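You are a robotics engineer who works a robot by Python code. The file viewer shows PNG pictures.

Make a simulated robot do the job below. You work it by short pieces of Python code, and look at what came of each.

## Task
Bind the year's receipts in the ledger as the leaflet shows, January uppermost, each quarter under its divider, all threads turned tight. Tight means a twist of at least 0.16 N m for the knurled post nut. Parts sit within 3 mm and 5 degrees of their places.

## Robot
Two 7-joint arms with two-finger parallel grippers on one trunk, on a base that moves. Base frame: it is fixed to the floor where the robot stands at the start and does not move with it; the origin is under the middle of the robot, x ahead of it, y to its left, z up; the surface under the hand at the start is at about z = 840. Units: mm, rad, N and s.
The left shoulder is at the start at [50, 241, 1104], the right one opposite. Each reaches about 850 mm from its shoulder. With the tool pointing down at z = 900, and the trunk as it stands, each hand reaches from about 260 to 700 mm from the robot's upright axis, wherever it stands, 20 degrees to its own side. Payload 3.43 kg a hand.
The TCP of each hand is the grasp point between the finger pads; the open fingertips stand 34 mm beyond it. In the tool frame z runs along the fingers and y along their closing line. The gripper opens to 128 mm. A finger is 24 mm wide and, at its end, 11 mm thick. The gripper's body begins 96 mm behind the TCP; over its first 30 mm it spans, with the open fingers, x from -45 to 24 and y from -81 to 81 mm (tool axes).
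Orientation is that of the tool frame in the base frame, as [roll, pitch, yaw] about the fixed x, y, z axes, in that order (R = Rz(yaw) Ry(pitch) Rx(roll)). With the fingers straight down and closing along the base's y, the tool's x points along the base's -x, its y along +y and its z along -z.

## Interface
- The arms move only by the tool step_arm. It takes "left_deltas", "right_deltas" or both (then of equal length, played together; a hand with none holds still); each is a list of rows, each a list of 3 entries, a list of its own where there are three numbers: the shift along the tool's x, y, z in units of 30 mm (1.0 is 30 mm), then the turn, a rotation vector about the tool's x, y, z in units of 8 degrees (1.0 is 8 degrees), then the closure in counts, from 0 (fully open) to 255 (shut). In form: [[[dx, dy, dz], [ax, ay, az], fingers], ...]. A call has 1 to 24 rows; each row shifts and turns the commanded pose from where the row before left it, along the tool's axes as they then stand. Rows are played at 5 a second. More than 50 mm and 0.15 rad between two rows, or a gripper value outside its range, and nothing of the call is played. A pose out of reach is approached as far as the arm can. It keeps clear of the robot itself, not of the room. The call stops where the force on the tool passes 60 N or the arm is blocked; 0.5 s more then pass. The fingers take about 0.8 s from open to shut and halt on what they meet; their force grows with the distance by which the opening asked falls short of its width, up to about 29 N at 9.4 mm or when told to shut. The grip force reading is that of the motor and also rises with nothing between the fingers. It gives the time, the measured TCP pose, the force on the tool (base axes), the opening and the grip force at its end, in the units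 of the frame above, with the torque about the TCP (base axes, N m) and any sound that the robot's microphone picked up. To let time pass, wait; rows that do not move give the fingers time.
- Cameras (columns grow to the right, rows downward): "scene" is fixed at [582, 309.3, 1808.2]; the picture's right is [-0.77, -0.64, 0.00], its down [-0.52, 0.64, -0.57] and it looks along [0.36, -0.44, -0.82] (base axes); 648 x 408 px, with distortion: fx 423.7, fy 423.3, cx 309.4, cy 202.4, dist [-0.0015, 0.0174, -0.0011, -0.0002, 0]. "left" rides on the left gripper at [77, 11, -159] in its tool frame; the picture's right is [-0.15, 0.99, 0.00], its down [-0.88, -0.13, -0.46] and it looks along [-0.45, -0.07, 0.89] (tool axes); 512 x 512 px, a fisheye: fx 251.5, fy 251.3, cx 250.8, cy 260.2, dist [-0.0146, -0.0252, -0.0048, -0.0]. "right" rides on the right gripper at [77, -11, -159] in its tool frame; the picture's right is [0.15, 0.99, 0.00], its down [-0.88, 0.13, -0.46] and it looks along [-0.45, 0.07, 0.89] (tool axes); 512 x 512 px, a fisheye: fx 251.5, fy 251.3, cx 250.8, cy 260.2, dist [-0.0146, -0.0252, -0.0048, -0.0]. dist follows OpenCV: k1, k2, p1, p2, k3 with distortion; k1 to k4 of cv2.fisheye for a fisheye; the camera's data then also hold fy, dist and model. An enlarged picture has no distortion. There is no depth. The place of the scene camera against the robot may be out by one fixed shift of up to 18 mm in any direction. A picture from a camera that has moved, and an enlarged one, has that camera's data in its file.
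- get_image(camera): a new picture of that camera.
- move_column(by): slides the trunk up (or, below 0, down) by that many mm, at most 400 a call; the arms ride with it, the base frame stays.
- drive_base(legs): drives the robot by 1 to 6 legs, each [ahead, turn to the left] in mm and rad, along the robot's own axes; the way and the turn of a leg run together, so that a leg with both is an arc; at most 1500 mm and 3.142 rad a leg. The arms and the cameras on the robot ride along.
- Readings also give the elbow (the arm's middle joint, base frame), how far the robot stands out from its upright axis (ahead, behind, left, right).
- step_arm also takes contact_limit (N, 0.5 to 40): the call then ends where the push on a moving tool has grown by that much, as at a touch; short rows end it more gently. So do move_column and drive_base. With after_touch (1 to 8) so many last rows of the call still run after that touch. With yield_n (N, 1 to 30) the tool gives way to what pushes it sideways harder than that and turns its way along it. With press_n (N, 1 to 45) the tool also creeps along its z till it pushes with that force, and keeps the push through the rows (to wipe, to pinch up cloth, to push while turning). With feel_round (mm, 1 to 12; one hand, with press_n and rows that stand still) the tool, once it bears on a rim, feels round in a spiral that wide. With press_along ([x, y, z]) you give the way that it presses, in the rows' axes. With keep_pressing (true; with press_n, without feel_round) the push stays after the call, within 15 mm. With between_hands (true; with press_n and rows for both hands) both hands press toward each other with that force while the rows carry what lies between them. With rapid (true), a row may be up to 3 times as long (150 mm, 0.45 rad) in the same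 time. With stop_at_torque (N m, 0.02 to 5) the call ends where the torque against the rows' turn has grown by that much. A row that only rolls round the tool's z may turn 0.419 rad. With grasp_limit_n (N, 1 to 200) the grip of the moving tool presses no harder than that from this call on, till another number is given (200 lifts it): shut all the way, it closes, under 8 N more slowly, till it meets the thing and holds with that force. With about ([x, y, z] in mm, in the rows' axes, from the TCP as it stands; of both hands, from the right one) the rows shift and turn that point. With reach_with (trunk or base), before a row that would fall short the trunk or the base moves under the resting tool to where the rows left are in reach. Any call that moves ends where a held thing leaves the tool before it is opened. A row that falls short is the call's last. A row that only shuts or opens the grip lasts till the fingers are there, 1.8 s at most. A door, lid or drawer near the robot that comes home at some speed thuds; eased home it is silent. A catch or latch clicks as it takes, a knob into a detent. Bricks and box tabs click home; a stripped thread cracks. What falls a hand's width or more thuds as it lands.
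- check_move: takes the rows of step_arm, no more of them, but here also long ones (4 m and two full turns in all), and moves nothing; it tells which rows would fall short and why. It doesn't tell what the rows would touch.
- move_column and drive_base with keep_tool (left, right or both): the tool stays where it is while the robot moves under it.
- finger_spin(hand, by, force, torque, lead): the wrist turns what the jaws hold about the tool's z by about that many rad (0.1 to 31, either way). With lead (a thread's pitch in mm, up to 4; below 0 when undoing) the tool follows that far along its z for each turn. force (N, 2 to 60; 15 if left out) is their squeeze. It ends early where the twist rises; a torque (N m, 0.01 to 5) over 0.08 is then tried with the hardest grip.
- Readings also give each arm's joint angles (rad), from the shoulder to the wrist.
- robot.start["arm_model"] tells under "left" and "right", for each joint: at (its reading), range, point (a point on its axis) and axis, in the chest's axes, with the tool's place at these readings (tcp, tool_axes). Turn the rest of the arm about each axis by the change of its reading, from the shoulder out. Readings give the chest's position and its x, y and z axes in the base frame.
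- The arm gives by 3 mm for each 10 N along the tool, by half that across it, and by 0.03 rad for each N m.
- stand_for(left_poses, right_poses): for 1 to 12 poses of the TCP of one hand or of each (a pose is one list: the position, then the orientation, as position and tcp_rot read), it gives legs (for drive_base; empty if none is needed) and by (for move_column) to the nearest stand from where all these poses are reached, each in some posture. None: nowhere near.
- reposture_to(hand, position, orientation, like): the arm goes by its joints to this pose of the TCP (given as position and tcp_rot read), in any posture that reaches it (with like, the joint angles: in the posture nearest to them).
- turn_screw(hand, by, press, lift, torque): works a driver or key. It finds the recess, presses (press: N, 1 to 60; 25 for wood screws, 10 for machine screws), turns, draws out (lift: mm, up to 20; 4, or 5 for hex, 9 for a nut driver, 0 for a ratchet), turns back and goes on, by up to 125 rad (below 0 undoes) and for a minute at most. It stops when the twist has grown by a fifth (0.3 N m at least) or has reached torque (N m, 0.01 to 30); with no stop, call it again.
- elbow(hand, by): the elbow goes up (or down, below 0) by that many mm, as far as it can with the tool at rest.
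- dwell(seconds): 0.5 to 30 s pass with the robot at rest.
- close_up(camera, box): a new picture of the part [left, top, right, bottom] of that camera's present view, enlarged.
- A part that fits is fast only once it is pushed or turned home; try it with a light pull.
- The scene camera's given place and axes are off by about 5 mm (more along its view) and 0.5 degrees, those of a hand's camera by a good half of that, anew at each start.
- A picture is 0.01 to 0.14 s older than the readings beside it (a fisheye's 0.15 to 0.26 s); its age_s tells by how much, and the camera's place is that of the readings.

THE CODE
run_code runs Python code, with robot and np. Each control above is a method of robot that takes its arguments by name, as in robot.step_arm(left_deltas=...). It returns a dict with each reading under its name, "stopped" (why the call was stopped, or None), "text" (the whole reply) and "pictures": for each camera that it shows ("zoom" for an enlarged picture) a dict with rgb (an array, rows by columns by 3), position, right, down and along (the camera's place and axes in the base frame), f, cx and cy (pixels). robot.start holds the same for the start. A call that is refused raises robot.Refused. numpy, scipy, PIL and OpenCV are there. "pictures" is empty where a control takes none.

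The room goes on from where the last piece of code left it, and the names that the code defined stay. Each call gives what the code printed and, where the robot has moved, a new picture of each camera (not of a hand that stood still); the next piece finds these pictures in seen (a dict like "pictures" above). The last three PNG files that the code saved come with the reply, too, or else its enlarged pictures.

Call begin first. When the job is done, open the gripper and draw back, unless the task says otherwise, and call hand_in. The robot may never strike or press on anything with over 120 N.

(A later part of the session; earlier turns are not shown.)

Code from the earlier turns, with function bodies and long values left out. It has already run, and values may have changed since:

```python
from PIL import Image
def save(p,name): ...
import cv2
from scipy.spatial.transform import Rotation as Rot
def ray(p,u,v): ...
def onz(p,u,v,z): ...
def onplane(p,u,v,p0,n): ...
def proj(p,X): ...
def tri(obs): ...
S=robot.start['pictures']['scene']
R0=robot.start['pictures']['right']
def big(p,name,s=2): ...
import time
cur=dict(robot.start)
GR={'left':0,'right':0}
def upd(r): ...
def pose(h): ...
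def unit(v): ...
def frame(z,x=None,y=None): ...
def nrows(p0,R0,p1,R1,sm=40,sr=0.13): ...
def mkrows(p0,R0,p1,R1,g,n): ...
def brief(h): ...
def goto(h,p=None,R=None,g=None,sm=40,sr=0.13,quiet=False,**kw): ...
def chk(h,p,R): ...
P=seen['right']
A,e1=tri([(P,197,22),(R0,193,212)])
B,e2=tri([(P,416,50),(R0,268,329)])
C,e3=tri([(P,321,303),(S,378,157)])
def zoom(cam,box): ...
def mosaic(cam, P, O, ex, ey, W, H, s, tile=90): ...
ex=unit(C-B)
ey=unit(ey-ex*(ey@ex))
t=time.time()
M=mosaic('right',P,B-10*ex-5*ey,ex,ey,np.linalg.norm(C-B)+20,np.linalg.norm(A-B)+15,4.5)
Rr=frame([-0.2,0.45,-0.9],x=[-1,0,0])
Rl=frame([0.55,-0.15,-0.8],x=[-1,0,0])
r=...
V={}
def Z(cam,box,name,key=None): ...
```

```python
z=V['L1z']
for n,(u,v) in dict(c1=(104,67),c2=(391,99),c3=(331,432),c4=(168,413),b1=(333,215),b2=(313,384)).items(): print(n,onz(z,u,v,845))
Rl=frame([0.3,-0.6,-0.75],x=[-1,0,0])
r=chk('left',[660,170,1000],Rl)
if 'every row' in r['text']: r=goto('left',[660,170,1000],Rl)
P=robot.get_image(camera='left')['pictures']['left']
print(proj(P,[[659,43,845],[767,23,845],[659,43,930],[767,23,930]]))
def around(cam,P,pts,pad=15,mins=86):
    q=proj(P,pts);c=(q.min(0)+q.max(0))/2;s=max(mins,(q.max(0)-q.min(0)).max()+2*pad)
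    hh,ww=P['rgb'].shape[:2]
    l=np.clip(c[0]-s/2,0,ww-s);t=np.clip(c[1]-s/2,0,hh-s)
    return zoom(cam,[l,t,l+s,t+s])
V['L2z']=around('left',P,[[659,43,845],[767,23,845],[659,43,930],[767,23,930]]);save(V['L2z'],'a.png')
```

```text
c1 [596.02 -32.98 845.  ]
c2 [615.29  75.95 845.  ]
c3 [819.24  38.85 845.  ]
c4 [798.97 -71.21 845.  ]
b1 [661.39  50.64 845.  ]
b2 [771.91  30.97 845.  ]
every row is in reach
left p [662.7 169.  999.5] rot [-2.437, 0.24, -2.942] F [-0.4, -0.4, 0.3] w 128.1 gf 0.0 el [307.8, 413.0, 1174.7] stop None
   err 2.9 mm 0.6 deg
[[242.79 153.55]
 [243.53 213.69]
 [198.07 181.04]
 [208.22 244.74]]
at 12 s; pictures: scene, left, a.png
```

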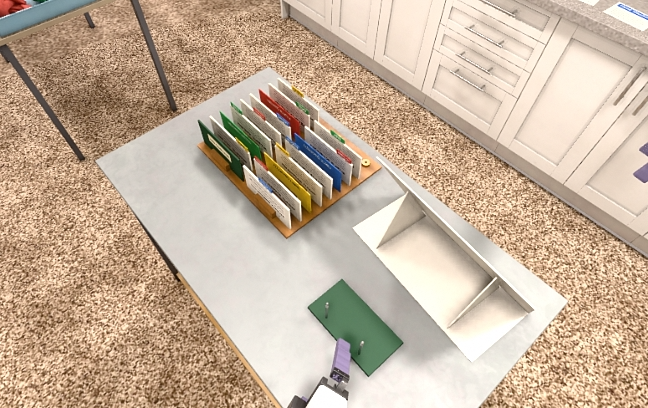

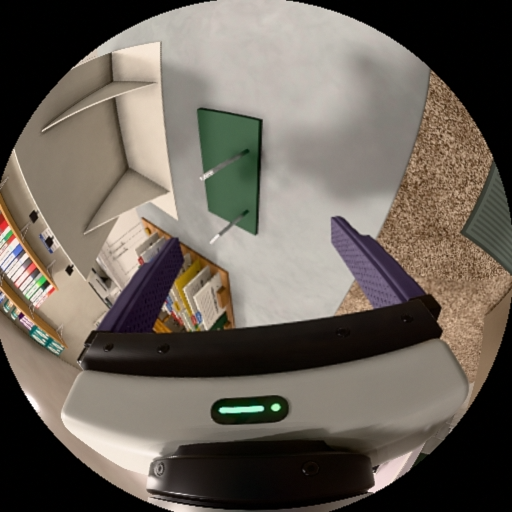

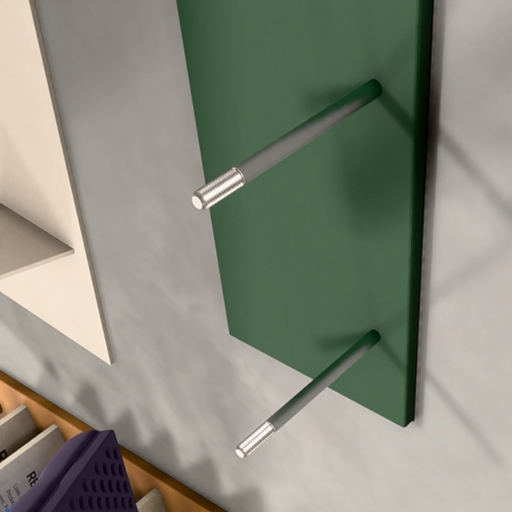

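```python
a=V['L1z'];b=V['L2z'];c=V['L1z2']
print('tip1',tri([(c,270,157),(b,197,202)]));print('tip2',tri([(c,227,494),(b,240,454)]))
print('base1',tri([(a,333,215),(b,374,88)]));print('base2',tri([(c,259,214),(b,374,336)]))
print('c3',tri([(c,301,330),(b,406,427)]));print('c4',tri([(a,168,413),(b,230,334)]))
print('post dia', 36/c['f']*np.linalg.norm(c['position']-[661,50,920]))
zs=zoom('scene',[190,70,390,245])
TO=np.array([346,-372,0.]);ang=np.radians(-10.2);TU=np.array([np.cos(ang),np.sin(ang),0]);TV=np.array([-np.sin(ang),np.cos(ang),0])
def uv(X): X=np.array(X)-TO; return np.array([X@TU,X@TV,X[2]])
for n,(u,v) in dict(feb_bot=(324,372),cover_bot=(214,262),may_bot=(486,255),nut=(501,216)).items(): print(n,uv(onz(zs,u,v,848)))
for n,(u,v) in dict(feb_n=(324,330),feb_f=(215,222),cov_n=(209,214),cov_f=(108,118),may_n=(491,203),may_f=(382,119),aug_n=(392,93),aug_f=(296,19)).items(): print(n,uv(onz(zs,u,v,940)))
```

```text
tip1 (array([655.6 ,  51.68, 933.74]), [3.11, 3.11])
tip2 (array([760.8 ,  32.3 , 934.55]), [3.51, 3.51])
base1 (array([656.17,  51.8 , 847.41]), [3.07, 3.07])
base2 (array([761.09,  32.55, 848.81]), [3.44, 3.44])
c3 (array([810.9 ,  40.07, 847.  ]), [4.05, 4.05])
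c4 (array([791.01, -67.86, 846.39]), [4.09, 4.09])
post dia 6.570437037484708
feb_bot [584.96 378.18 848.  ]
cover_bot [792.57 382.58 848.  ]
may_bot [586.77 123.16 848.  ]
nut [619.1   65.68 848.  ]
feb_n [579.52 378.1  940.  ]
feb_f [773.18 380.43 940.  ]
cov_n [787.24 378.82 940.  ]
cov_f [992.91 384.95 940.  ]
may_n [591.72 122.75 940.  ]
may_f [774.72 130.17 940.  ]
aug_n [801.13  90.98 940.  ]
aug_f [989.79  96.02 940.  ]
at 12 s; pictures: 046_zoom.png
```

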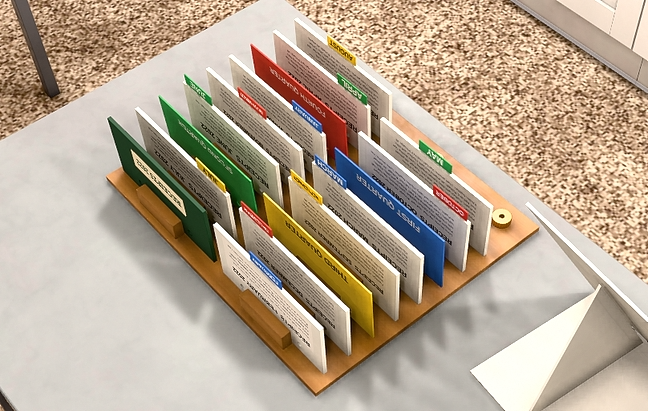

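```python
print('wheel',onz(V['R1z'],38,172,100),onz(V['R1z'],30,222,100))
AM=robot.start['arm_model']
def fk(h,q,full=False):
    m=AM[h];T=np.eye(4);pts=[];axs=[]
    for i in range(7):
        a=np.array(m['axis'][i]);p=np.array(m['point'][i])
        pts.append(T[:3,:3]@p+T[:3,3]);axs.append(T[:3,:3]@a)
        R=Rot.from_rotvec(unit(a)*(q[i]-m['at'][i])).as_matrix()
        E=np.eye(4);E[:3,:3]=R;E[:3,3]=p-R@p;T=T@E
    p=T[:3,:3]@np.array(m['tcp'])+T[:3,3];R=T[:3,:3]@np.array(m['tool_axes']).T
    return (p,R,np.array(pts),np.array(axs)) if full else (p,R)
for h in('left','right'):
    p,R=fk(h,cur[h+'_joint angles']);p2,R2=pose(h)
    print(p+cur['chest position'],p2,np.abs(R-R2).max())
r=goto('left',[500,150,1150],frame([0,0,-1],x=[-1,0,0]))
r=upd(robot.reposture_to(hand='left',position=[300,150,1260],orientation=[np.pi,0,np.pi],like=AM['left']['at']));brief('left')
r=upd(robot.reposture_to(hand='right',position=[310,-173,1270],orientation=[np.pi,0,np.pi],like=AM['right']['at']));brief('right')
print(r['text'])
```

```text
wheel [ -37.93 -187.74  100.  ] [  78.87 -199.18  100.  ]
[ 661.49  169.03 1000.63] [662.7 169.  999.5] 0.0021572445899183668
[ 405.6  -515.42 1195.7 ] [ 405.8 -515.9 1195.8] 0.0012098854086504268
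left p [ 498.6  149.6 1151.3] rot [3.14, -0.003, 3.14] F [-0.1, -0.1, -0.1] w 128.1 gf 0.0 el [307.5, 371.7, 1321.1] stop None
   err 2.0 mm 0.2 deg
left p [ 299.7  150.  1260. ] rot [-3.141, 0.003, -3.141] F [-0.1, -0.7, -0.4] w 128.1 gf 0.2 el [242.8, 416.3, 1374.5] stop None
right p [ 310.2 -172.9 1269.5] rot [3.14, -0.003, 3.137] F [0.4, -0.6, -0.7] w 127.9 gf 0.1 el [233.8, -432.5, 1373.4] stop None
t: 17.6
left_position: [300.3, 149.0, 1259.9]
left_tcp_rot: [3.139, -0.003, -3.141]
left_wrist_force: [0.2, -0.5, -0.6]
left_moment: [0.0, -0.02, 0.0]
left_width: 128.1
left_gripper_force: 0.0
left_joint angles: [2.253, 0.67, -1.361, 1.883, -0.815, 1.948, -1.717]
left_elbow: [245.6, 417.1, 1373.5]
right_position: [310.2, -172.9, 1269.5]
right_tcp_rot: [3.14, -0.003, 3.137]
right_wrist_force: [0.4, -0.6, -0.7]
right_moment: [0.01, 0.03, -0.02]
right_width: 127.9
right_gripper_force: 0.1
right_joint angles: [2.292, 0.723, -1.407, 1.843, -0.819, 1.983, -1.806]
right_elbow: [233.8, -432.5, 1373.4]
trunk travel left (down, up): [-381.0, 20.0]
robot x, y, heading: [0.0, -2.0, -0.0]
stands out: [356.0, 280.0, 482.0, 495.0]
chest position: [-0.5, -1.0, 1209.5]
chest axes: [[1.0, 0.0, -0.0002], [0.0, 1.0, 0.0001], [0.0002, -0.0001, 1.0]]
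at 18 s; pictures: scene, right, left
```

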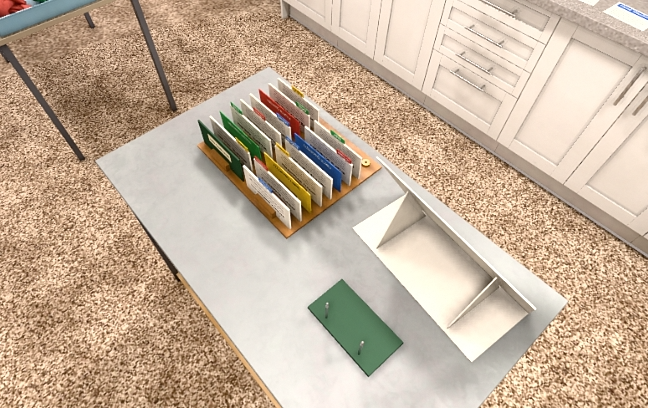

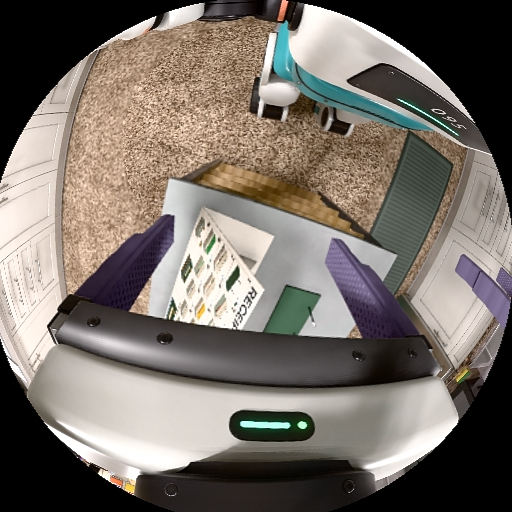

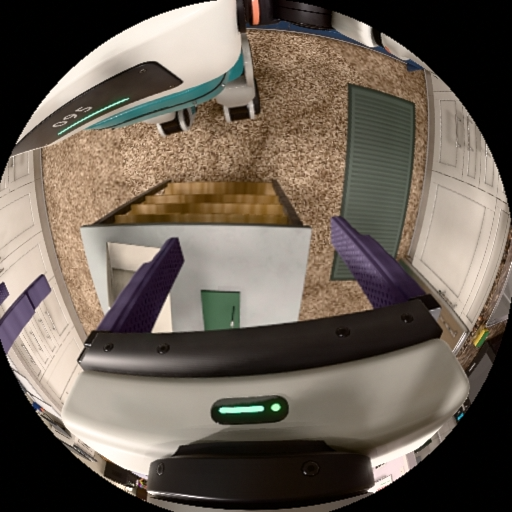

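```python
def base():
    b=cur['robot x, y, heading'];return uv([b[0],b[1],0])[:2],np.degrees(b[2]-ang)
r=upd(robot.drive_base(legs=[[0,np.pi/2+ang],[690,0],[0,-np.pi/2]]));print(r['stopped'],cur['robot x, y, heading'],base())
```

```text
None [89.0, 683.2, -0.13] (array([-439.8 ,  993.01]), np.float64(2.751548663299298))
at 29 s; pictures: scene, right, left
```

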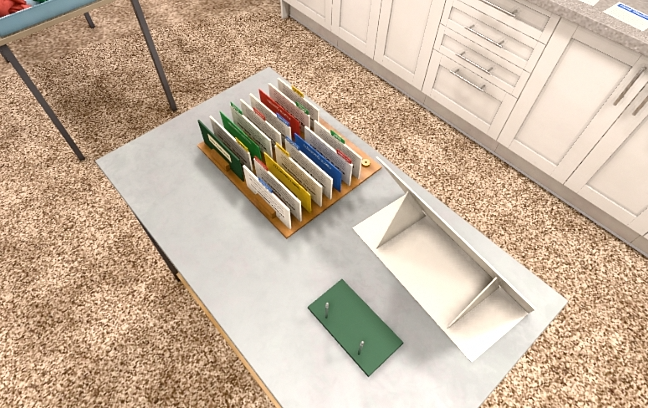

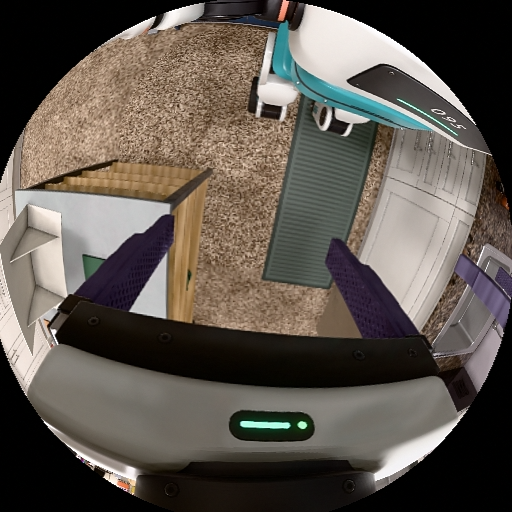

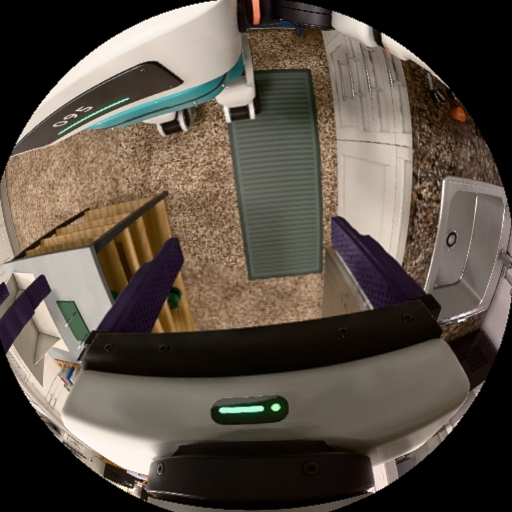

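```python
a=Z('left',[90,190,250,350],'a.png');b=Z('right',[130,165,290,325],'b.png')
Pl=seen['left'];Pr=seen['right']
X,e=tri([(Pl,174,297),(Pr,188,277)]);print(uv(X),e)
print(uv(onz(Pl,95,244,840)),uv(onz(Pr,173,205,840)),uv(onz(Pl,167,193,0)),uv(onz(Pr,213,171,0)))
```

```text
[615.51 601.92 173.34] [0.1, 0.1]
[-29.39 695.27 840.  ] [-16.05 662.13 840.  ] [  0.99 650.41   0.  ] [  5.61 647.78   0.  ]
at 29 s; pictures: a.png, b.png
```

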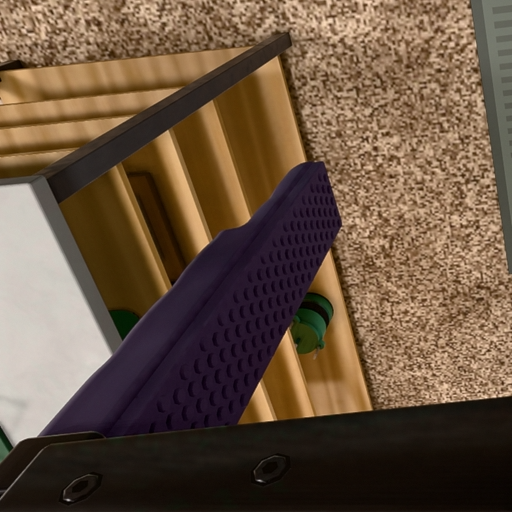

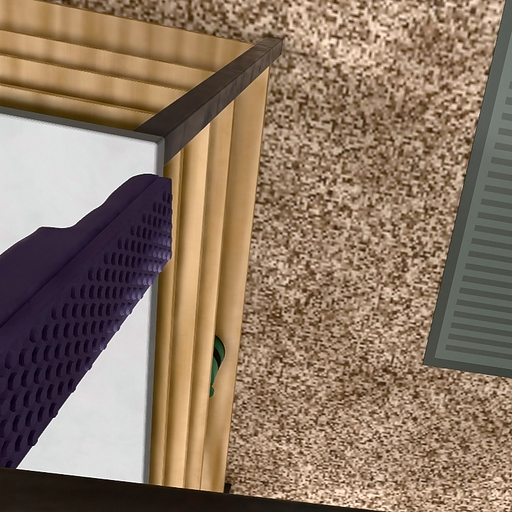

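```python
a=Z('left',[140,40,280,180],'a.png');b=Z('right',[235,20,375,160],'b.png')
```

```text
at 29 s; pictures: a.png, b.png
```

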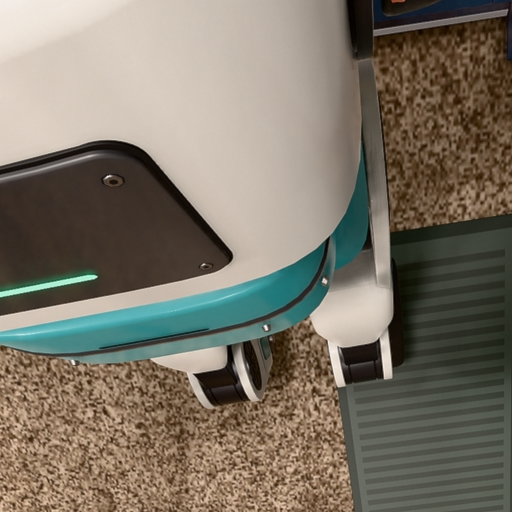

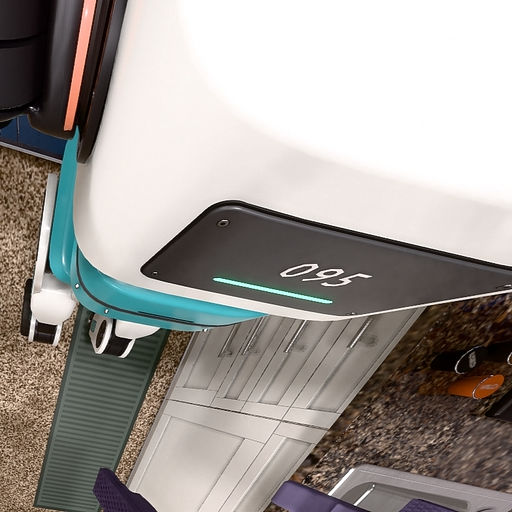

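```python
def torobot(X):
    b=cur['robot x, y, heading'];c,s=np.cos(b[2]),np.sin(b[2]);d=np.array(X)-[b[0],b[1],0]
    return np.array([c*d[0]+s*d[1],-s*d[0]+c*d[1],d[2]])
for n,o in dict(rk=[(a,225,403),(b,43,342)],lk=[(a,365,381),(b,114,355)],screw=[(a,266,328),(b,207,329)]).items():
    X,e=tri(o);print(n,torobot(X),e)
print(torobot(onz(a,392,370,430)),torobot(onz(a,403,330,100)),torobot(onz(a,390,280,650)),torobot(onz(a,378,100,850)))
(u0,v0),h0=base()
du,dv=560-u0,945-v0
th=np.degrees(np.arctan2(dv,du))
r=upd(robot.drive_base(legs=[[0,np.radians(th-h0)],[600,0]]));print(r['stopped'],base())
(u0,v0),h0=base()
du,dv=560-u0,945-v0
th=np.degrees(np.arctan2(dv,du))
r=upd(robot.drive_base(legs=[[0,np.radians(th-h0)],[float(np.hypot(du,dv)),0]]));print(r['stopped'],base())
```

```text
rk [ 129.23 -123.39  458.9 ] [1.3, 1.3]
lk [132.21 143.52 456.04] [0.57, 0.57]
screw [ 138.44   86.64 1008.92] [1.54, 1.54]
[119.22 196.35 430.  ] [  7.12 245.25 100.  ] [ 39.89 200.63 650.  ] [-36.21 197.9  850.  ]
None (array([157.77, 966.31]), np.float64(-3.035325067522017))
None (array([557.29, 942.58]), np.float64(-3.7801702011920866))
at 36 s; pictures: scene, right, left
```

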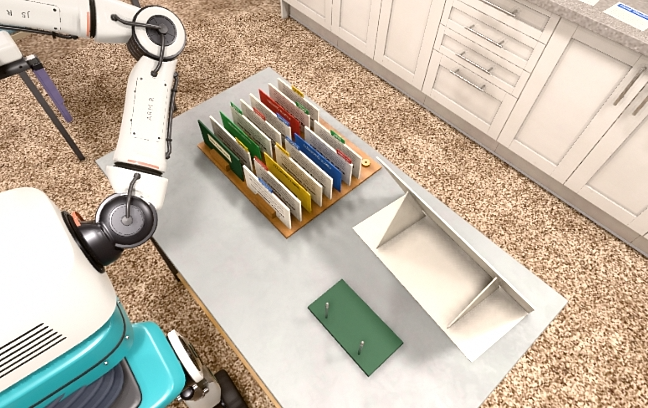

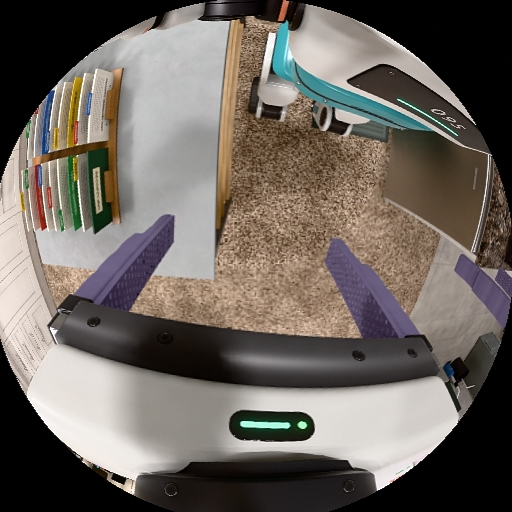

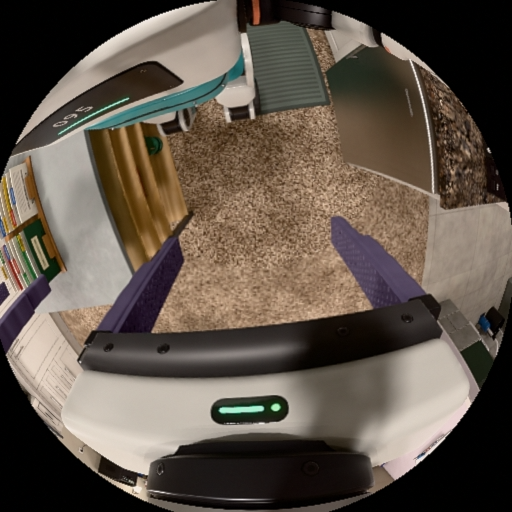

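```python
Pr=seen['right']
print(uv(onz(Pr,228,22,840)),uv(onz(Pr,219,150,840)),uv(onz(Pr,214,278,840)),uv(onz(Pr,229,200,0)),uv(onz(Pr,243,20,100)))
Z('right',[15,55,135,175],'a.png');Z('right',[10,130,130,250],'b.png')
def turnto(hd):
    (u0,v0),h0=base()
    d=(hd-h0+180)%360-180
    r=upd(robot.drive_base(legs=[[0,float(np.radians(d))]]));print('turn',r['stopped'],base());return r
r=turnto(-90)
```

```text
[446.06 661.41 840.  ] [801.4  670.98 840.  ] [1141.03  668.96  840.  ] [1126.21  644.06    0.  ] [ 10.67 640.8  100.  ]
turn None (array([557.97, 942.2 ]), np.float64(-89.03629011665858))
at 40 s; pictures: scene, right, left, a.png, b.png
```

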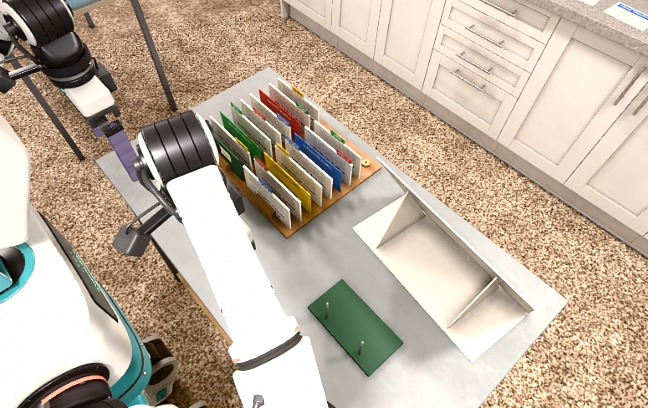

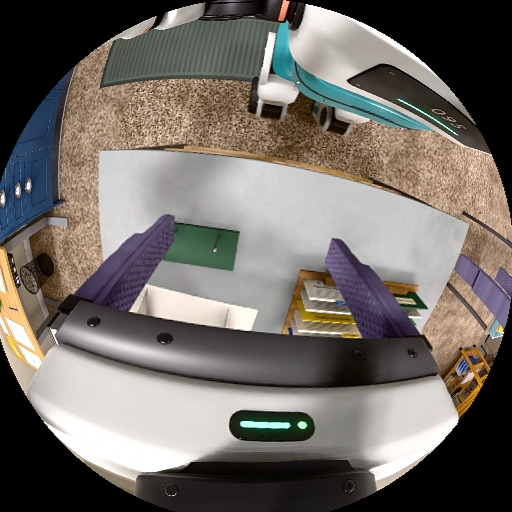

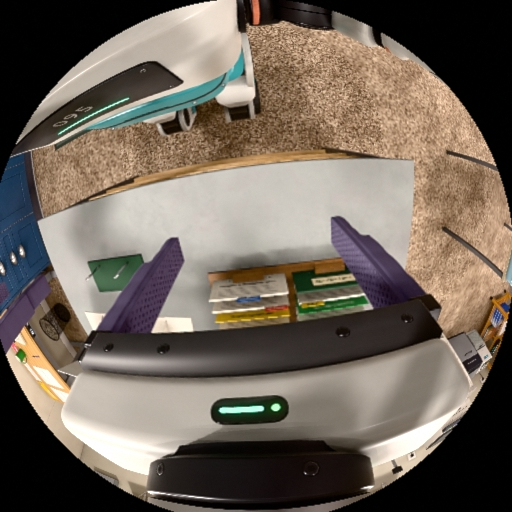

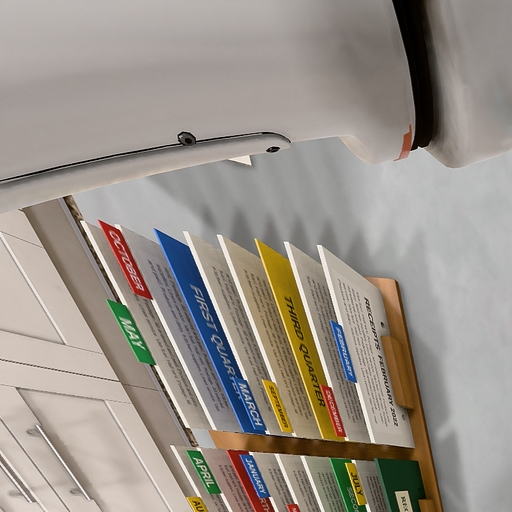

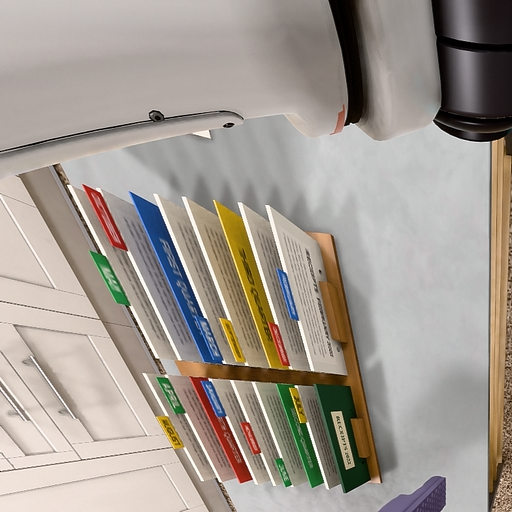

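```python
TR=np.stack([TU,TV,[0,0,1.]],1)
def W(*a):
    a=np.array(a[0] if len(a)==1 else a,float);return TO+TR@a
def D(*a):
    a=np.array(a[0] if len(a)==1 else a,float);return TR@a
def fr(z,x=None,y=None): return frame(D(z),x=None if x is None else D(x),y=None if y is None else D(y))
def tpose(h):
    p,R=pose(h);return uv(p),TR.T@R
def brief(h):
    p,R=tpose(h)
    print(h,'uvz',p,'z',R[:,2],'x',R[:,0],'F',TR.T@np.array(cur[h+'_wrist_force']),'w',cur[h+'_width'],'gf',cur[h+'_gripper_force'],'q',np.array(cur[h+'_joint angles']),'stop',cur['stopped'])
def tryto(h,p,R,**kw):
    p0,R0=pose(h);n=min(24,nrows(p0,R0,np.array(p,float),R))
    r=robot.check_move(**{h+'_deltas':mkrows(p0,R0,np.array(p,float),R,GR[h],n)})
    if 'every row' in r['text']: return goto(h,p,R,**kw)
    print('NOT MOVED',r['text']);return None
r=tryto('left',W(720,430,1050),fr([0,-0.5,-0.85],x=[0,1,0]))
P=robot.get_image(camera='left')['pictures']['left']
V['k1']=around('left',P,[W(580,380,850),W(780,380,850),W(580,300,950),W(780,300,950)],pad=5);save(V['k1'],'a.png')
V['k2']=around('left',P,[W(700,380,950),W(800,380,950),W(700,280,950),W(800,280,950)],pad=5);save(V['k2'],'b.png')
```

```text
left uvz [ 719.55  430.42 1048.8 ] z [ 0.   -0.51 -0.86] x [-0.    0.86 -0.51] F [ 0.3   0.05 -0.4 ] w 128.1 gf 0.0 q [ 1.9   0.72 -1.8   2.03 -1.88  1.3  -1.8 ] stop None
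   err 1.3 mm 0.2 deg
at 42 s; pictures: scene, left, a.png, b.png
```

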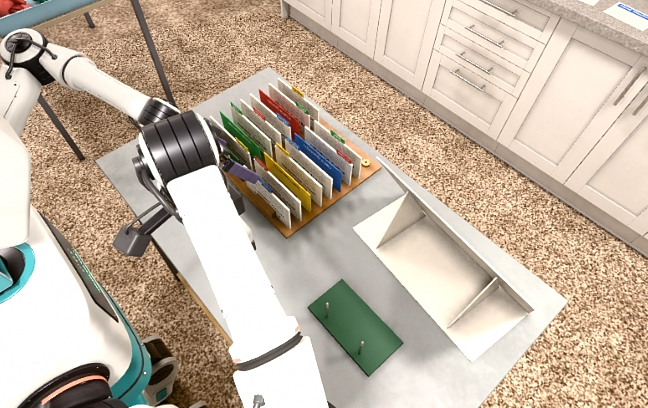

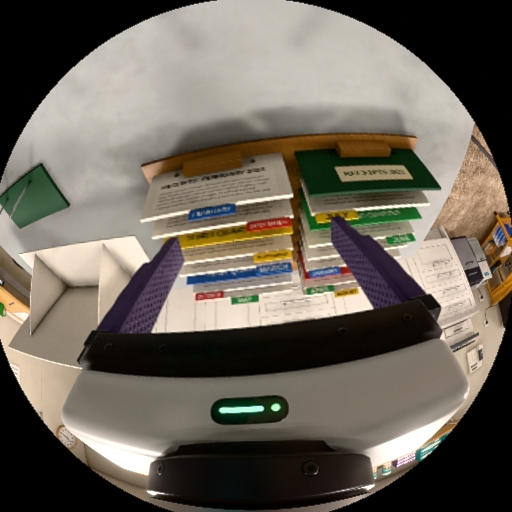

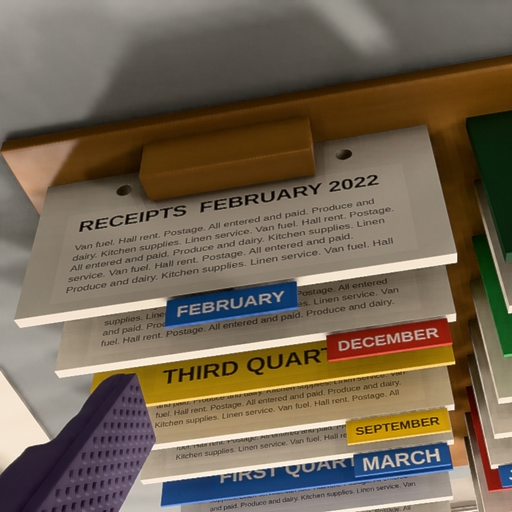

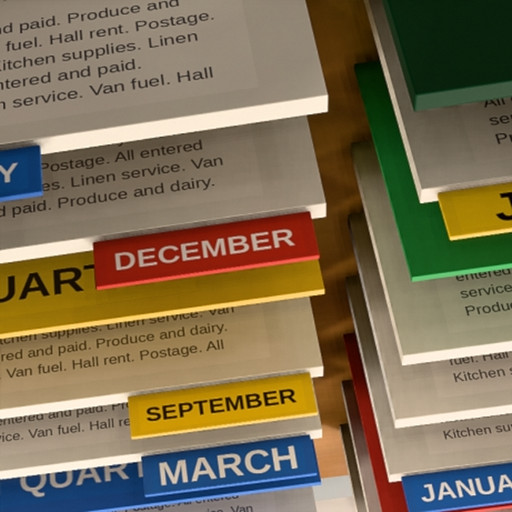

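```python
Rdown_u=fr([0,0,-1],x=[1,0,0])
r=tryto('left',W(800,560,1130),fr([0,0,-1],x=[0,1,0]))
r=tryto('right',W(300,520,1150),fr([0,0,-1],x=[0.7,0.7,0]))
r=tryto('right',W(290,445,1020),Rdown_u)
print(uv([655.6,51.7,934]),uv([760.8,32.3,934]))
P=robot.get_image(camera='right')['pictures']['right']
V['r1']=around('right',P,[[655.6,51.7,934],[760.8,32.3,934]],pad=15);save(V['r1'],'a.png')
print(cur['chest position'])
```

```text
left uvz [ 798.82  559.09 1130.3 ] z [-0. -0. -1.] x [ 0.  1. -0.] F [-0.47 -0.19 -0.7 ] w 128.1 gf 0.1 q [ 2.08  0.95 -1.67  1.97 -1.17  1.74 -2.12] stop None
   err 1.5 mm 0.4 deg
right uvz [ 299.8   520.31 1148.4 ] z [-0.  0. -1.] x [0.71 0.7  0.  ] F [ 0.64 -0.19 -0.5 ] w 127.9 gf 0.0 q [ 2.22  0.93 -1.83  1.82 -1.14  1.75 -1.46] stop None
   err 1.6 mm 0.5 deg
right uvz [ 289.47  445.6  1023.9 ] z [-0. -0. -1.] x [ 1.  0. -0.] F [0.2  0.04 0.6 ] w 127.9 gf 0.1 q [ 1.98  0.85 -1.99  1.64 -1.31  1.45 -0.83] stop None
   err 4.0 mm 0.2 deg
[229.68 471.83 934.  ] [336.65 471.37 934.  ]
[1062.0, 456.2, 1209.7]
at 47 s; pictures: scene, right, left, a.png
```

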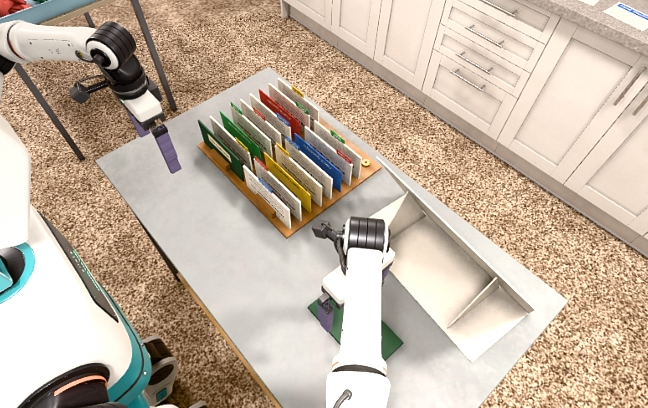

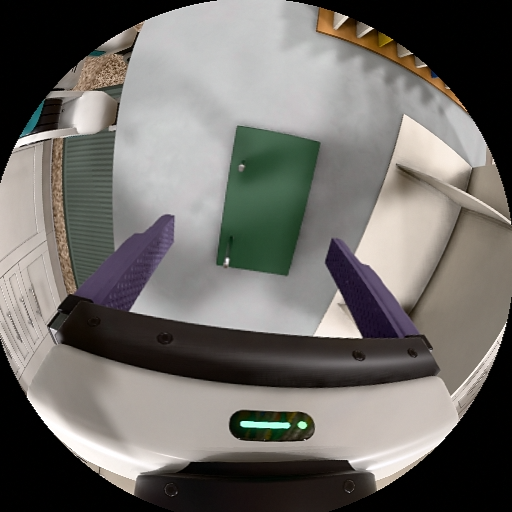

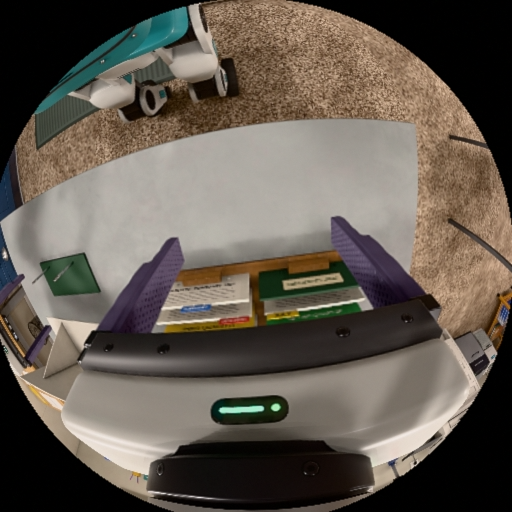

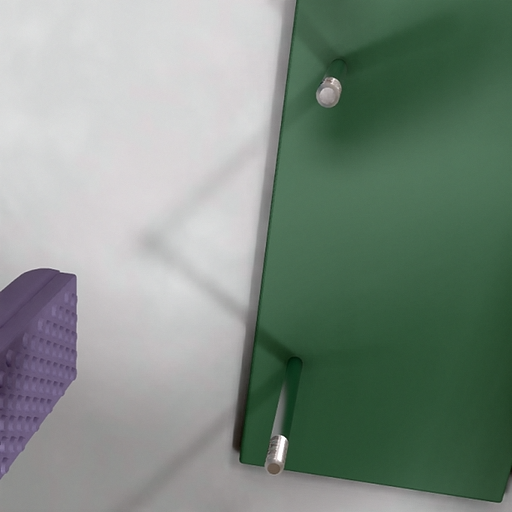

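```python
r=upd(robot.dwell(seconds=0.6));brief('right')
def patch(Zp,X0,ex,ey,half,s=10):
    n=int(2*half*s)+1
    a,b=np.meshgrid(np.linspace(-half,half,n),np.linspace(-half,half,n))
    X=np.array(X0)+a[...,None]*ex+b[...,None]*ey
    q=proj(Zp,X.reshape(-1,3)).reshape(n,n,2).astype(np.float32)
    return cv2.remap(np.asarray(Zp['rgb']).astype(np.uint8),q[...,0],q[...,1],cv2.INTER_CUBIC)
def findcircle(Zp,X0,radii,search=7,ex=None,ey=None,s=10,pw=0.5,sign=0):
    ex=TU if ex is None else ex;ey=-TV if ey is None else ey
    half=search+max(radii)+1.5
    im=patch(Zp,X0,ex,ey,half,s);g=cv2.GaussianBlur(im.astype(np.float32),(0,0),1.2)
    gx=cv2.Sobel(g,cv2.CV_32F,1,0)/8;gy=cv2.Sobel(g,cv2.CV_32F,0,1)/8
    n=im.shape[0];c=n//2;m=int(search*s);best=None
    for rad in radii:
        sc=np.zeros((2*m+1,2*m+1),np.float32)
        for t in np.linspace(0,2*np.pi,48,endpoint=False):
            dx,dy=rad*s*np.cos(t),rad*s*np.sin(t)
            Gx=cv2.getRectSubPix(gx,(2*m+1,2*m+1),(c+dx,c+dy));Gy=cv2.getRectSubPix(gy,(2*m+1,2*m+1),(c+dx,c+dy))
            rr=Gx*np.cos(t)+Gy*np.sin(t);tt=-Gx*np.sin(t)+Gy*np.cos(t)
            ra=np.abs(rr).mean(2) if sign==0 else sign*rr.mean(2)
            sc+=np.maximum(ra-np.abs(tt).mean(2),0)**pw
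        sc=cv2.GaussianBlur(sc/48,(0,0),1)
        j,i=np.unravel_index(sc.argmax(),sc.shape)
        if best is None or sc.max()>best[0]: best=(float(sc.max()),rad,i-m,j-m)
    scv,rad,i,j=best
    X=np.array(X0)+ex*i/s+ey*j/s
    vis=im.copy()
    for t in np.linspace(0,2*np.pi,16,endpoint=False):
        cv2.circle(vis,(int(round(c+i+rad*s*np.cos(t))),int(round(c+j+rad*s*np.sin(t)))),1,(255,0,0),-1)
    return dict(X=X,px=proj(Zp,X)[0],r=rad,score=scv,vis=vis,Z=Zp)
def montage(ims,name,cols=6,size=160):
    ims=[cv2.resize(i,(size,size),interpolation=cv2.INTER_AREA) for i in ims]
    cols=min(cols,len(ims))
    while len(ims)%cols: ims.append(np.zeros_like(ims[0]))
    Image.fromarray(np.vstack([np.hstack(ims[i:i+cols]) for i in range(0,len(ims),cols)])).save(name)
TIP=[W(229.7,471.8,934),W(336.6,471.4,934)]
def looktips(cam,P=None,search=8):
    if P is None: P=robot.get_image(camera=cam)['pictures'][cam]
    out=[]
    for X in TIP:
        z=around(cam,P,[X]);out.append(findcircle(z,X,[1.8,1.9,2.0,2.1,2.2],search=search))
    return out
t=time.time();o=looktips('right');print(time.time()-t)
for f in o: print(uv(f['X']),f['r'],f['score'])
montage([f['vis'] for f in o],'a.png',size=240)
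```

```text
right uvz [ 289.07  445.53 1024.2 ] z [-0. -0. -1.] x [ 1.  0. -0.] F [ 0.03 -0.71 -0.8 ] w 127.9 gf 0.1 q [ 1.98  0.85 -1.99  1.65 -1.31  1.45 -0.83] stop None
5.831688404083252
[226.7 466.  934. ] 2.0 2.74426531791687
[340.3 464.7 934. ] 2.2 1.9140417575836182
at 48 s; pictures: scene, a.png
```

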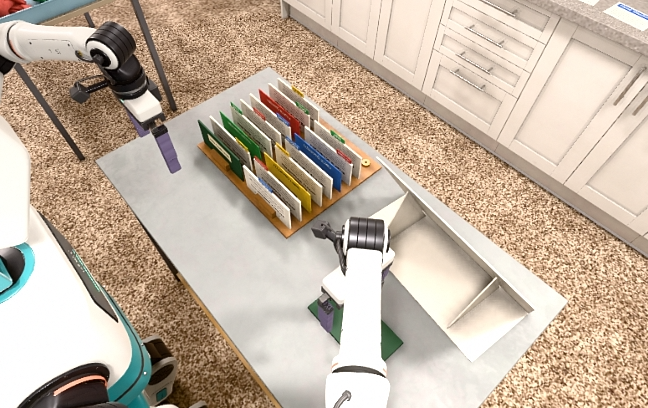

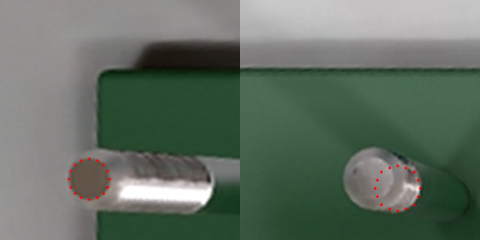

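```python
def findedges(Zp,X0,tmpls,search=7,ex=None,ey=None,s=10,pw=0.5):
    ex=TU if ex is None else ex;ey=-TV if ey is None else ey
    half=search+max(np.abs(t[1][:,:2]).max() for t in tmpls)+1.5
    half=np.ceil(half)
    im=patch(Zp,X0,ex,ey,half,s);g=cv2.GaussianBlur(im.astype(np.float32),(0,0),1.2)
    gx=cv2.Sobel(g,cv2.CV_32F,1,0)/8;gy=cv2.Sobel(g,cv2.CV_32F,0,1)/8
    n=im.shape[0];c=n//2;m=int(search*s);best=None
    for key,T in tmpls:
        sc=np.zeros((2*m+1,2*m+1),np.float32)
        for dx,dy,nx,ny in T:
            Gx=cv2.getRectSubPix(gx,(2*m+1,2*m+1),(float(c+dx*s),float(c+dy*s)));Gy=cv2.getRectSubPix(gy,(2*m+1,2*m+1),(float(c+dx*s),float(c+dy*s)))
            sc+=np.maximum(np.abs(Gx*nx+Gy*ny).mean(2)-np.abs(-Gx*ny+Gy*nx).mean(2),0)**pw
        sc=cv2.GaussianBlur(sc/len(T),(0,0),1)
        j,i=np.unravel_index(sc.argmax(),sc.shape)
        if best is None or sc.max()>best[0]: best=(float(sc.max()),key,i-m,j-m,T)
    scv,key,i,j,T=best
    X=np.array(X0)+ex*i/s+ey*j/s
    vis=im.copy()
    for dx,dy,_,_ in T[::3]: cv2.circle(vis,(int(round(c+i+dx*s)),int(round(c+j+dy*s))),1,(255,0,0),-1)
    return dict(X=X,px=proj(Zp,X)[0],r=key,score=scv,vis=vis,Z=Zp)
def findtip(z,X,search=8):
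    d=np.array(z['position'])-X;par=np.array([d@TU,-d@TV])/d[2]   # apparent shift per mm lower
    a0=np.arctan2(-par[1],-par[0]);tm=[]
    for k in (0.97,1.0,1.03):
        T=[[2.0*k*np.cos(t),2.0*k*np.sin(t),np.cos(t),np.sin(t)] for t in np.linspace(0,2*np.pi,36,endpoint=False)]
        for t in a0+np.linspace(-np.pi/2,np.pi/2,24):
            T.append([par[0]+2.95*k*np.cos(t),par[1]+2.95*k*np.sin(t),np.cos(t),np.sin(t)])
        tm.append((k,np.array(T)))
    return findedges(z,X,tm,search=search)
def looktips(cam,P=None,search=8):
    if P is None: P=robot.get_image(camera=cam)['pictures'][cam]
    return [findtip(around(cam,P,[X]),X,search) for X in TIP]
TIP=[W(227,466,934),W(338,466,934)]
CAL={'right':[],'left':[]};ims=[]
for p,R in [((290,445,1020),Rdown_u),((290,445,985),Rdown_u),((235,440,990),Rdown_u),((285,480,1000),fr([0,0,-1],x=[0,1,0])),((285,520,1000),fr([0,-0.5,-0.85],x=[0,1,0])),((260,480,1010),fr([0.45,0,-0.85],x=[1,0,0]))]:
    if tryto('right',W(p),R) is None: continue
    upd(robot.dwell(seconds=0.5))
    o=looktips('right');CAL['right'].append(o);ims+=[f['vis'] for f in o]
    print([ (uv(f['X']),f['r'],round(f['score'],2)) for f in o])
montage(ims,'a.png')
```

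```text
right uvz [ 289.58  444.4  1018.2 ] z [ 0.01  0.   -1.  ] x [1.   0.01 0.01] F [-0.31 -0.56  0.6 ] w 127.9 gf 0.0 q [ 1.97  0.84 -1.99  1.63 -1.31  1.44 -0.84] stop None
   err 1.9 mm 0.5 deg
[(array([225.7, 464.8, 934. ]), 0.97, 2.19), (array([336.6, 464.6, 934. ]), 1.03, 2.23)]
right uvz [289.89 447.2  984.  ] z [-0.01  0.   -1.  ] x [ 1.   -0.   -0.01] F [-0.01  0.61 -0.4 ] w 127.9 gf 0.0 q [ 1.93  0.84 -2.03  1.66 -1.35  1.37 -0.8 ] stop None
   err 2.4 mm 0.6 deg
[(array([224.7, 466.5, 934. ]), 0.97, 2.14), (array([336.5, 466.1, 934. ]), 1.03, 2.82)]
right uvz [234.04 437.97 988.4 ] z [ 0.01  0.   -1.  ] x [ 1.   -0.    0.01] F [-0.11 -0.53  0.  ] w 127.9 gf 0.1 q [ 1.92  0.94 -2.03  1.58 -1.36  1.4  -0.97] stop None
   err 2.8 mm 0.6 deg
[(array([226.4, 466.2, 934. ]), 1.0, 4.25), (array([338.1, 465.9, 934. ]), 1.03, 3.9)]
right uvz [ 286.07  479.13 1001.2 ] z [-0. -0. -1.] x [-0.01  1.   -0.  ] F [ 0.25 -0.26 -0.3 ] w 127.9 gf 0.0 q [ 1.94  0.94 -1.96  1.81 -1.39  1.44 -2.32] stop None
   err 1.8 mm 0.6 deg
[(array([228.3, 465.1, 934. ]), 1.0, 4.15), (array([339.4, 464.8, 934. ]), 1.0, 3.35)]
right uvz [ 285.63  521.12 1000.9 ] z [ 0.   -0.51 -0.86] x [ 0.    0.86 -0.51] F [-0.56 -0.3   0.  ] w 127.9 gf 0.1 q [ 1.96  1.31 -2.    2.44 -2.06  1.24 -1.9 ] stop None
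   err 1.6 mm 0.4 deg
[(array([229.2, 464.4, 934. ]), 1.03, 3.43), (array([339.9, 463.9, 934. ]), 1.0, 1.52)]
right uvz [ 259.92  479.91 1009.8 ] z [ 0.46  0.   -0.89] x [ 0.89 -0.01  0.46] F [-0.19  0.47  0.2 ] w 127.9 gf 0.0 q [ 1.89  1.2  -1.95  1.66 -1.01  1.29 -1.2 ] stop None
   err 0.2 mm 0.6 deg
[(array([226.7, 466.3, 934. ]), 1.0, 3.35), (array([337., 466., 934.]), 1.0, 2.99)]
at 60 s; pictures: scene, right, a.png
```

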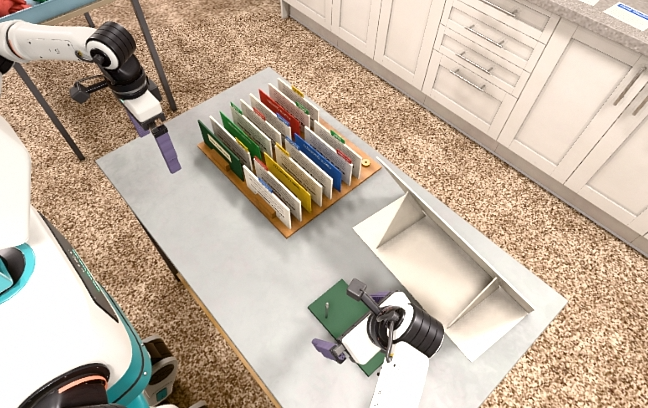

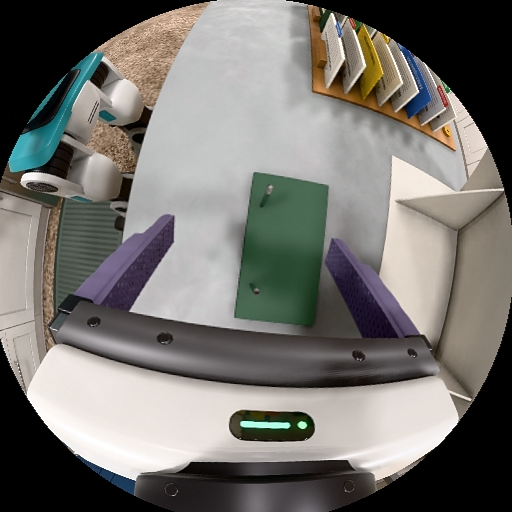

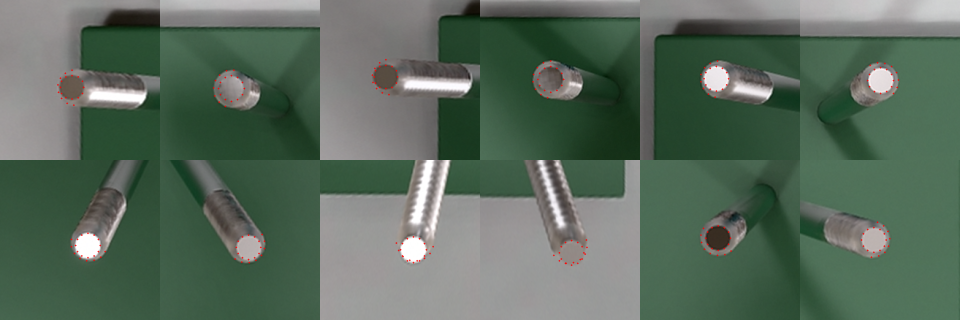

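```python
from scipy.optimize import least_squares
CC={'left':np.zeros(6),'right':np.zeros(6)}
def corr(p,c):
    Rm=np.stack([p['right'],p['down'],p['along']],1).astype(float)
    U,_,Vt=np.linalg.svd(Rm);Rm=U@Vt
    R2=Rm@Rot.from_rotvec(c[3:6]).as_matrix()
    q=dict(p);q['position']=np.array(p['position'])+Rm@c[:3];q['right'],q['down'],q['along']=R2[:,0],R2[:,1],R2[:,2]
    return q
def bundle(views,X0,prior=None,sv=(0.35,0.002)):
    nv=len(views);npnt=len(X0)
    def res(x):
        c=x[:6];X=x[6:6+3*npnt].reshape(-1,3);pv=x[6+3*npnt:].reshape(nv,6);r=list(c[:3]/2.0)+list(c[3:]/0.004)
        for k,o in enumerate(views):
            r+=list(pv[k,:3]/sv[0])+list(pv[k,3:]/sv[1])
            for j,f in enumerate(o):
                if f is None: continue
                q=corr(f['Z'],c+pv[k]);dist=np.linalg.norm(X[j]-q['position'])
                r+=list((proj(q,X[j])[0]-f['px'])/q['f']*dist/0.15)
        if prior is not None: r+=list(prior(X))
        return np.array(r)
    x0=np.concatenate([np.zeros(6),np.array(X0).ravel(),np.zeros(6*nv)])
    s=least_squares(res,x0,x_scale='jac')
    sd=np.sqrt(np.diag(np.linalg.inv(s.jac.T@s.jac)))
    return s.x[:6],s.x[6:6+3*npnt].reshape(-1,3),s.x[6+3*npnt:].reshape(nv,6),s.cost*2,sd[:6+3*npnt]
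c,X,pv,cost,sd=bundle(CAL['right'],TIP,prior=lambda X:[(X[0,2]-X[1,2])/0.05])
print(c[:3],np.degrees(c[3:]),[uv(x) for x in X],np.linalg.norm(X[0]-X[1]),cost,sd[:3],np.degrees(sd[3:6]),sd[6:]);print(pv[:,:3],np.degrees(pv[:,3:]))
```

```text
[-1.07 -0.89  2.2 ] [ 0.08  0.03 -0.04] [array([228.56, 466.76, 936.12]), array([337.35, 466.53, 936.12])] 108.78984519636313 22.886609213958877 [0.83 0.92 1.45] [0.17 0.17 0.19] [0.43 0.45 1.07 0.63 0.53 1.07]
[[-0.35 -0.11 -0.1 ]
 [ 0.16 -0.09  0.25]
 [-0.03 -0.16  0.47]
 [ 0.06  0.06  0.06]
 [-0.17  0.32 -0.36]
 [ 0.28 -0.04 -0.26]] [[ 0.05 -0.17 -0.01]
 [ 0.07  0.08  0.01]
 [ 0.02  0.    0.02]
 [-0.03  0.03  0.01]
 [-0.13 -0.08 -0.04]
 [ 0.04  0.14  0.  ]]
at 60 s; pictures: none, as the robot has not moved
```

```python
CC['right']=c.copy();TIP=[X[0].copy(),X[1].copy()]
def rel(h,d=(0,0,0),rv=(0,0,0),g=None,n=None,hold=0,sm=40,**kw):
    # shift d (base axes, mm), turn rv (base axes, rad) of the commanded pose
    p0,R0=pose(h);p1=p0+np.array(d,float);R1=Rot.from_rotvec(np.array(rv,float)).as_matrix()@R0
    if g is not None: GR[h]=g
    rows=mkrows(p0,R0,p1,R1,GR[h],n or nrows(p0,R0,p1,R1,sm))+[[[0,0,0],[0,0,0],float(GR[h])]]*hold
    return upd(robot.step_arm(**{h+'_deltas':rows},**kw))
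def fine(h,p,R,tol=0.7,it=3,v=False):
    for i in range(it):
        p0,R0=pose(h);d=np.array(p)-p0;rv=Rot.from_matrix(R@R0.T).as_rotvec()
        if v: print('  fine',TR.T@d,np.degrees(TR.T@rv))
        if np.linalg.norm(d)<tol and np.linalg.norm(rv)<0.005: break
        r=rel(h,d,rv,hold=2)
        if r['stopped']: print('stopped',r['stopped']);break
    p0,R0=pose(h);return TR.T@(np.array(p)-p0),np.degrees(TR.T@Rot.from_matrix(R@R0.T).as_rotvec())
goto('right',W(283,436,1000),Rdown_u)
print(fine('right',W(283,436,1000),Rdown_u,v=True))
for d in [(0.5,0,0)]*4+[(-0.5,0,0)]*4+[(0,0.5,0)]*4+[(0,-0.5,0)]*4:
    rel('right',D(d),hold=2);p,R=tpose('right');print(d,p,np.degrees(Rot.from_matrix(R@(TR.T@Rdown_u).T).as_rotvec()))
```

```text
right uvz [ 283.76  435.53 1001.8 ] z [-0. -0. -1.] x [ 1. -0. -0.] F [ 0.21 -0.06  0.3 ] w 127.9 gf 0.0 q [ 1.95  0.83 -2.02  1.6  -1.33  1.4  -0.85] stop None
   err 2.0 mm 0.3 deg
  fine [-0.76  0.47 -1.8 ] [ 0.26 -0.06  0.11]
  fine [-0.6  -0.42  2.1 ] [ 0.15  0.11 -0.  ]
  fine [-0.09  0.69 -1.6 ] [-0.26 -0.   -0.  ]
(array([2.65, 0.17, 1.1 ]), array([-0.15, -0.06,  0.06]))
(0.5, 0, 0) [283.35 436.68 999.5 ] [ 0.15 -0.   -0.06]
(0.5, 0, 0) [283.35 436.68 999.4 ] [ 0.15  0.06 -0.06]
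(0.5, 0, 0) [283.35 436.68 999.5 ] [ 0.15 -0.   -0.06]
(0.5, 0, 0) [283.35 436.68 999.4 ] [ 0.15 -0.   -0.06]
(-0.5, 0, 0) [283.35 436.68 999.4 ] [ 0.15 -0.   -0.06]
(-0.5, 0, 0) [283.35 436.68 999.5 ] [ 0.15 -0.   -0.06]
(-0.5, 0, 0) [283.35 436.68 999.4 ] [ 0.15 -0.   -0.06]
(-0.5, 0, 0) [281.24 435.99 999.5 ] [ 0.09 -0.11  0.  ]
(0, 0.5, 0) [281.34 436.01 999.5 ] [ 0.15 -0.17  0.06]
(0, 0.5, 0) [281.84 436.61 999.6 ] [ 0.15 -0.06  0.06]
(0, 0.5, 0) [281.74 436.59 999.6 ] [ 0.15 -0.06 -0.11]
(0, 0.5, 0) [282.72 438.5  999.9 ] [ 0.15 -0.06 -0.11]
(0, -0.5, 0) [282.74 438.4  999.9 ] [ 0.09 -0.06  0.  ]
(0, -0.5, 0) [281.58 437.48 999.7 ] [0.09 0.06 0.  ]
(0, -0.5, 0) [281.56 437.58 999.7 ] [ 0.09 -0.06  0.  ]
(0, -0.5, 0) [280.65 437.01 999.7 ] [ 0.09 -0.06 -0.06]
at 75 s; pictures: scene, right
```

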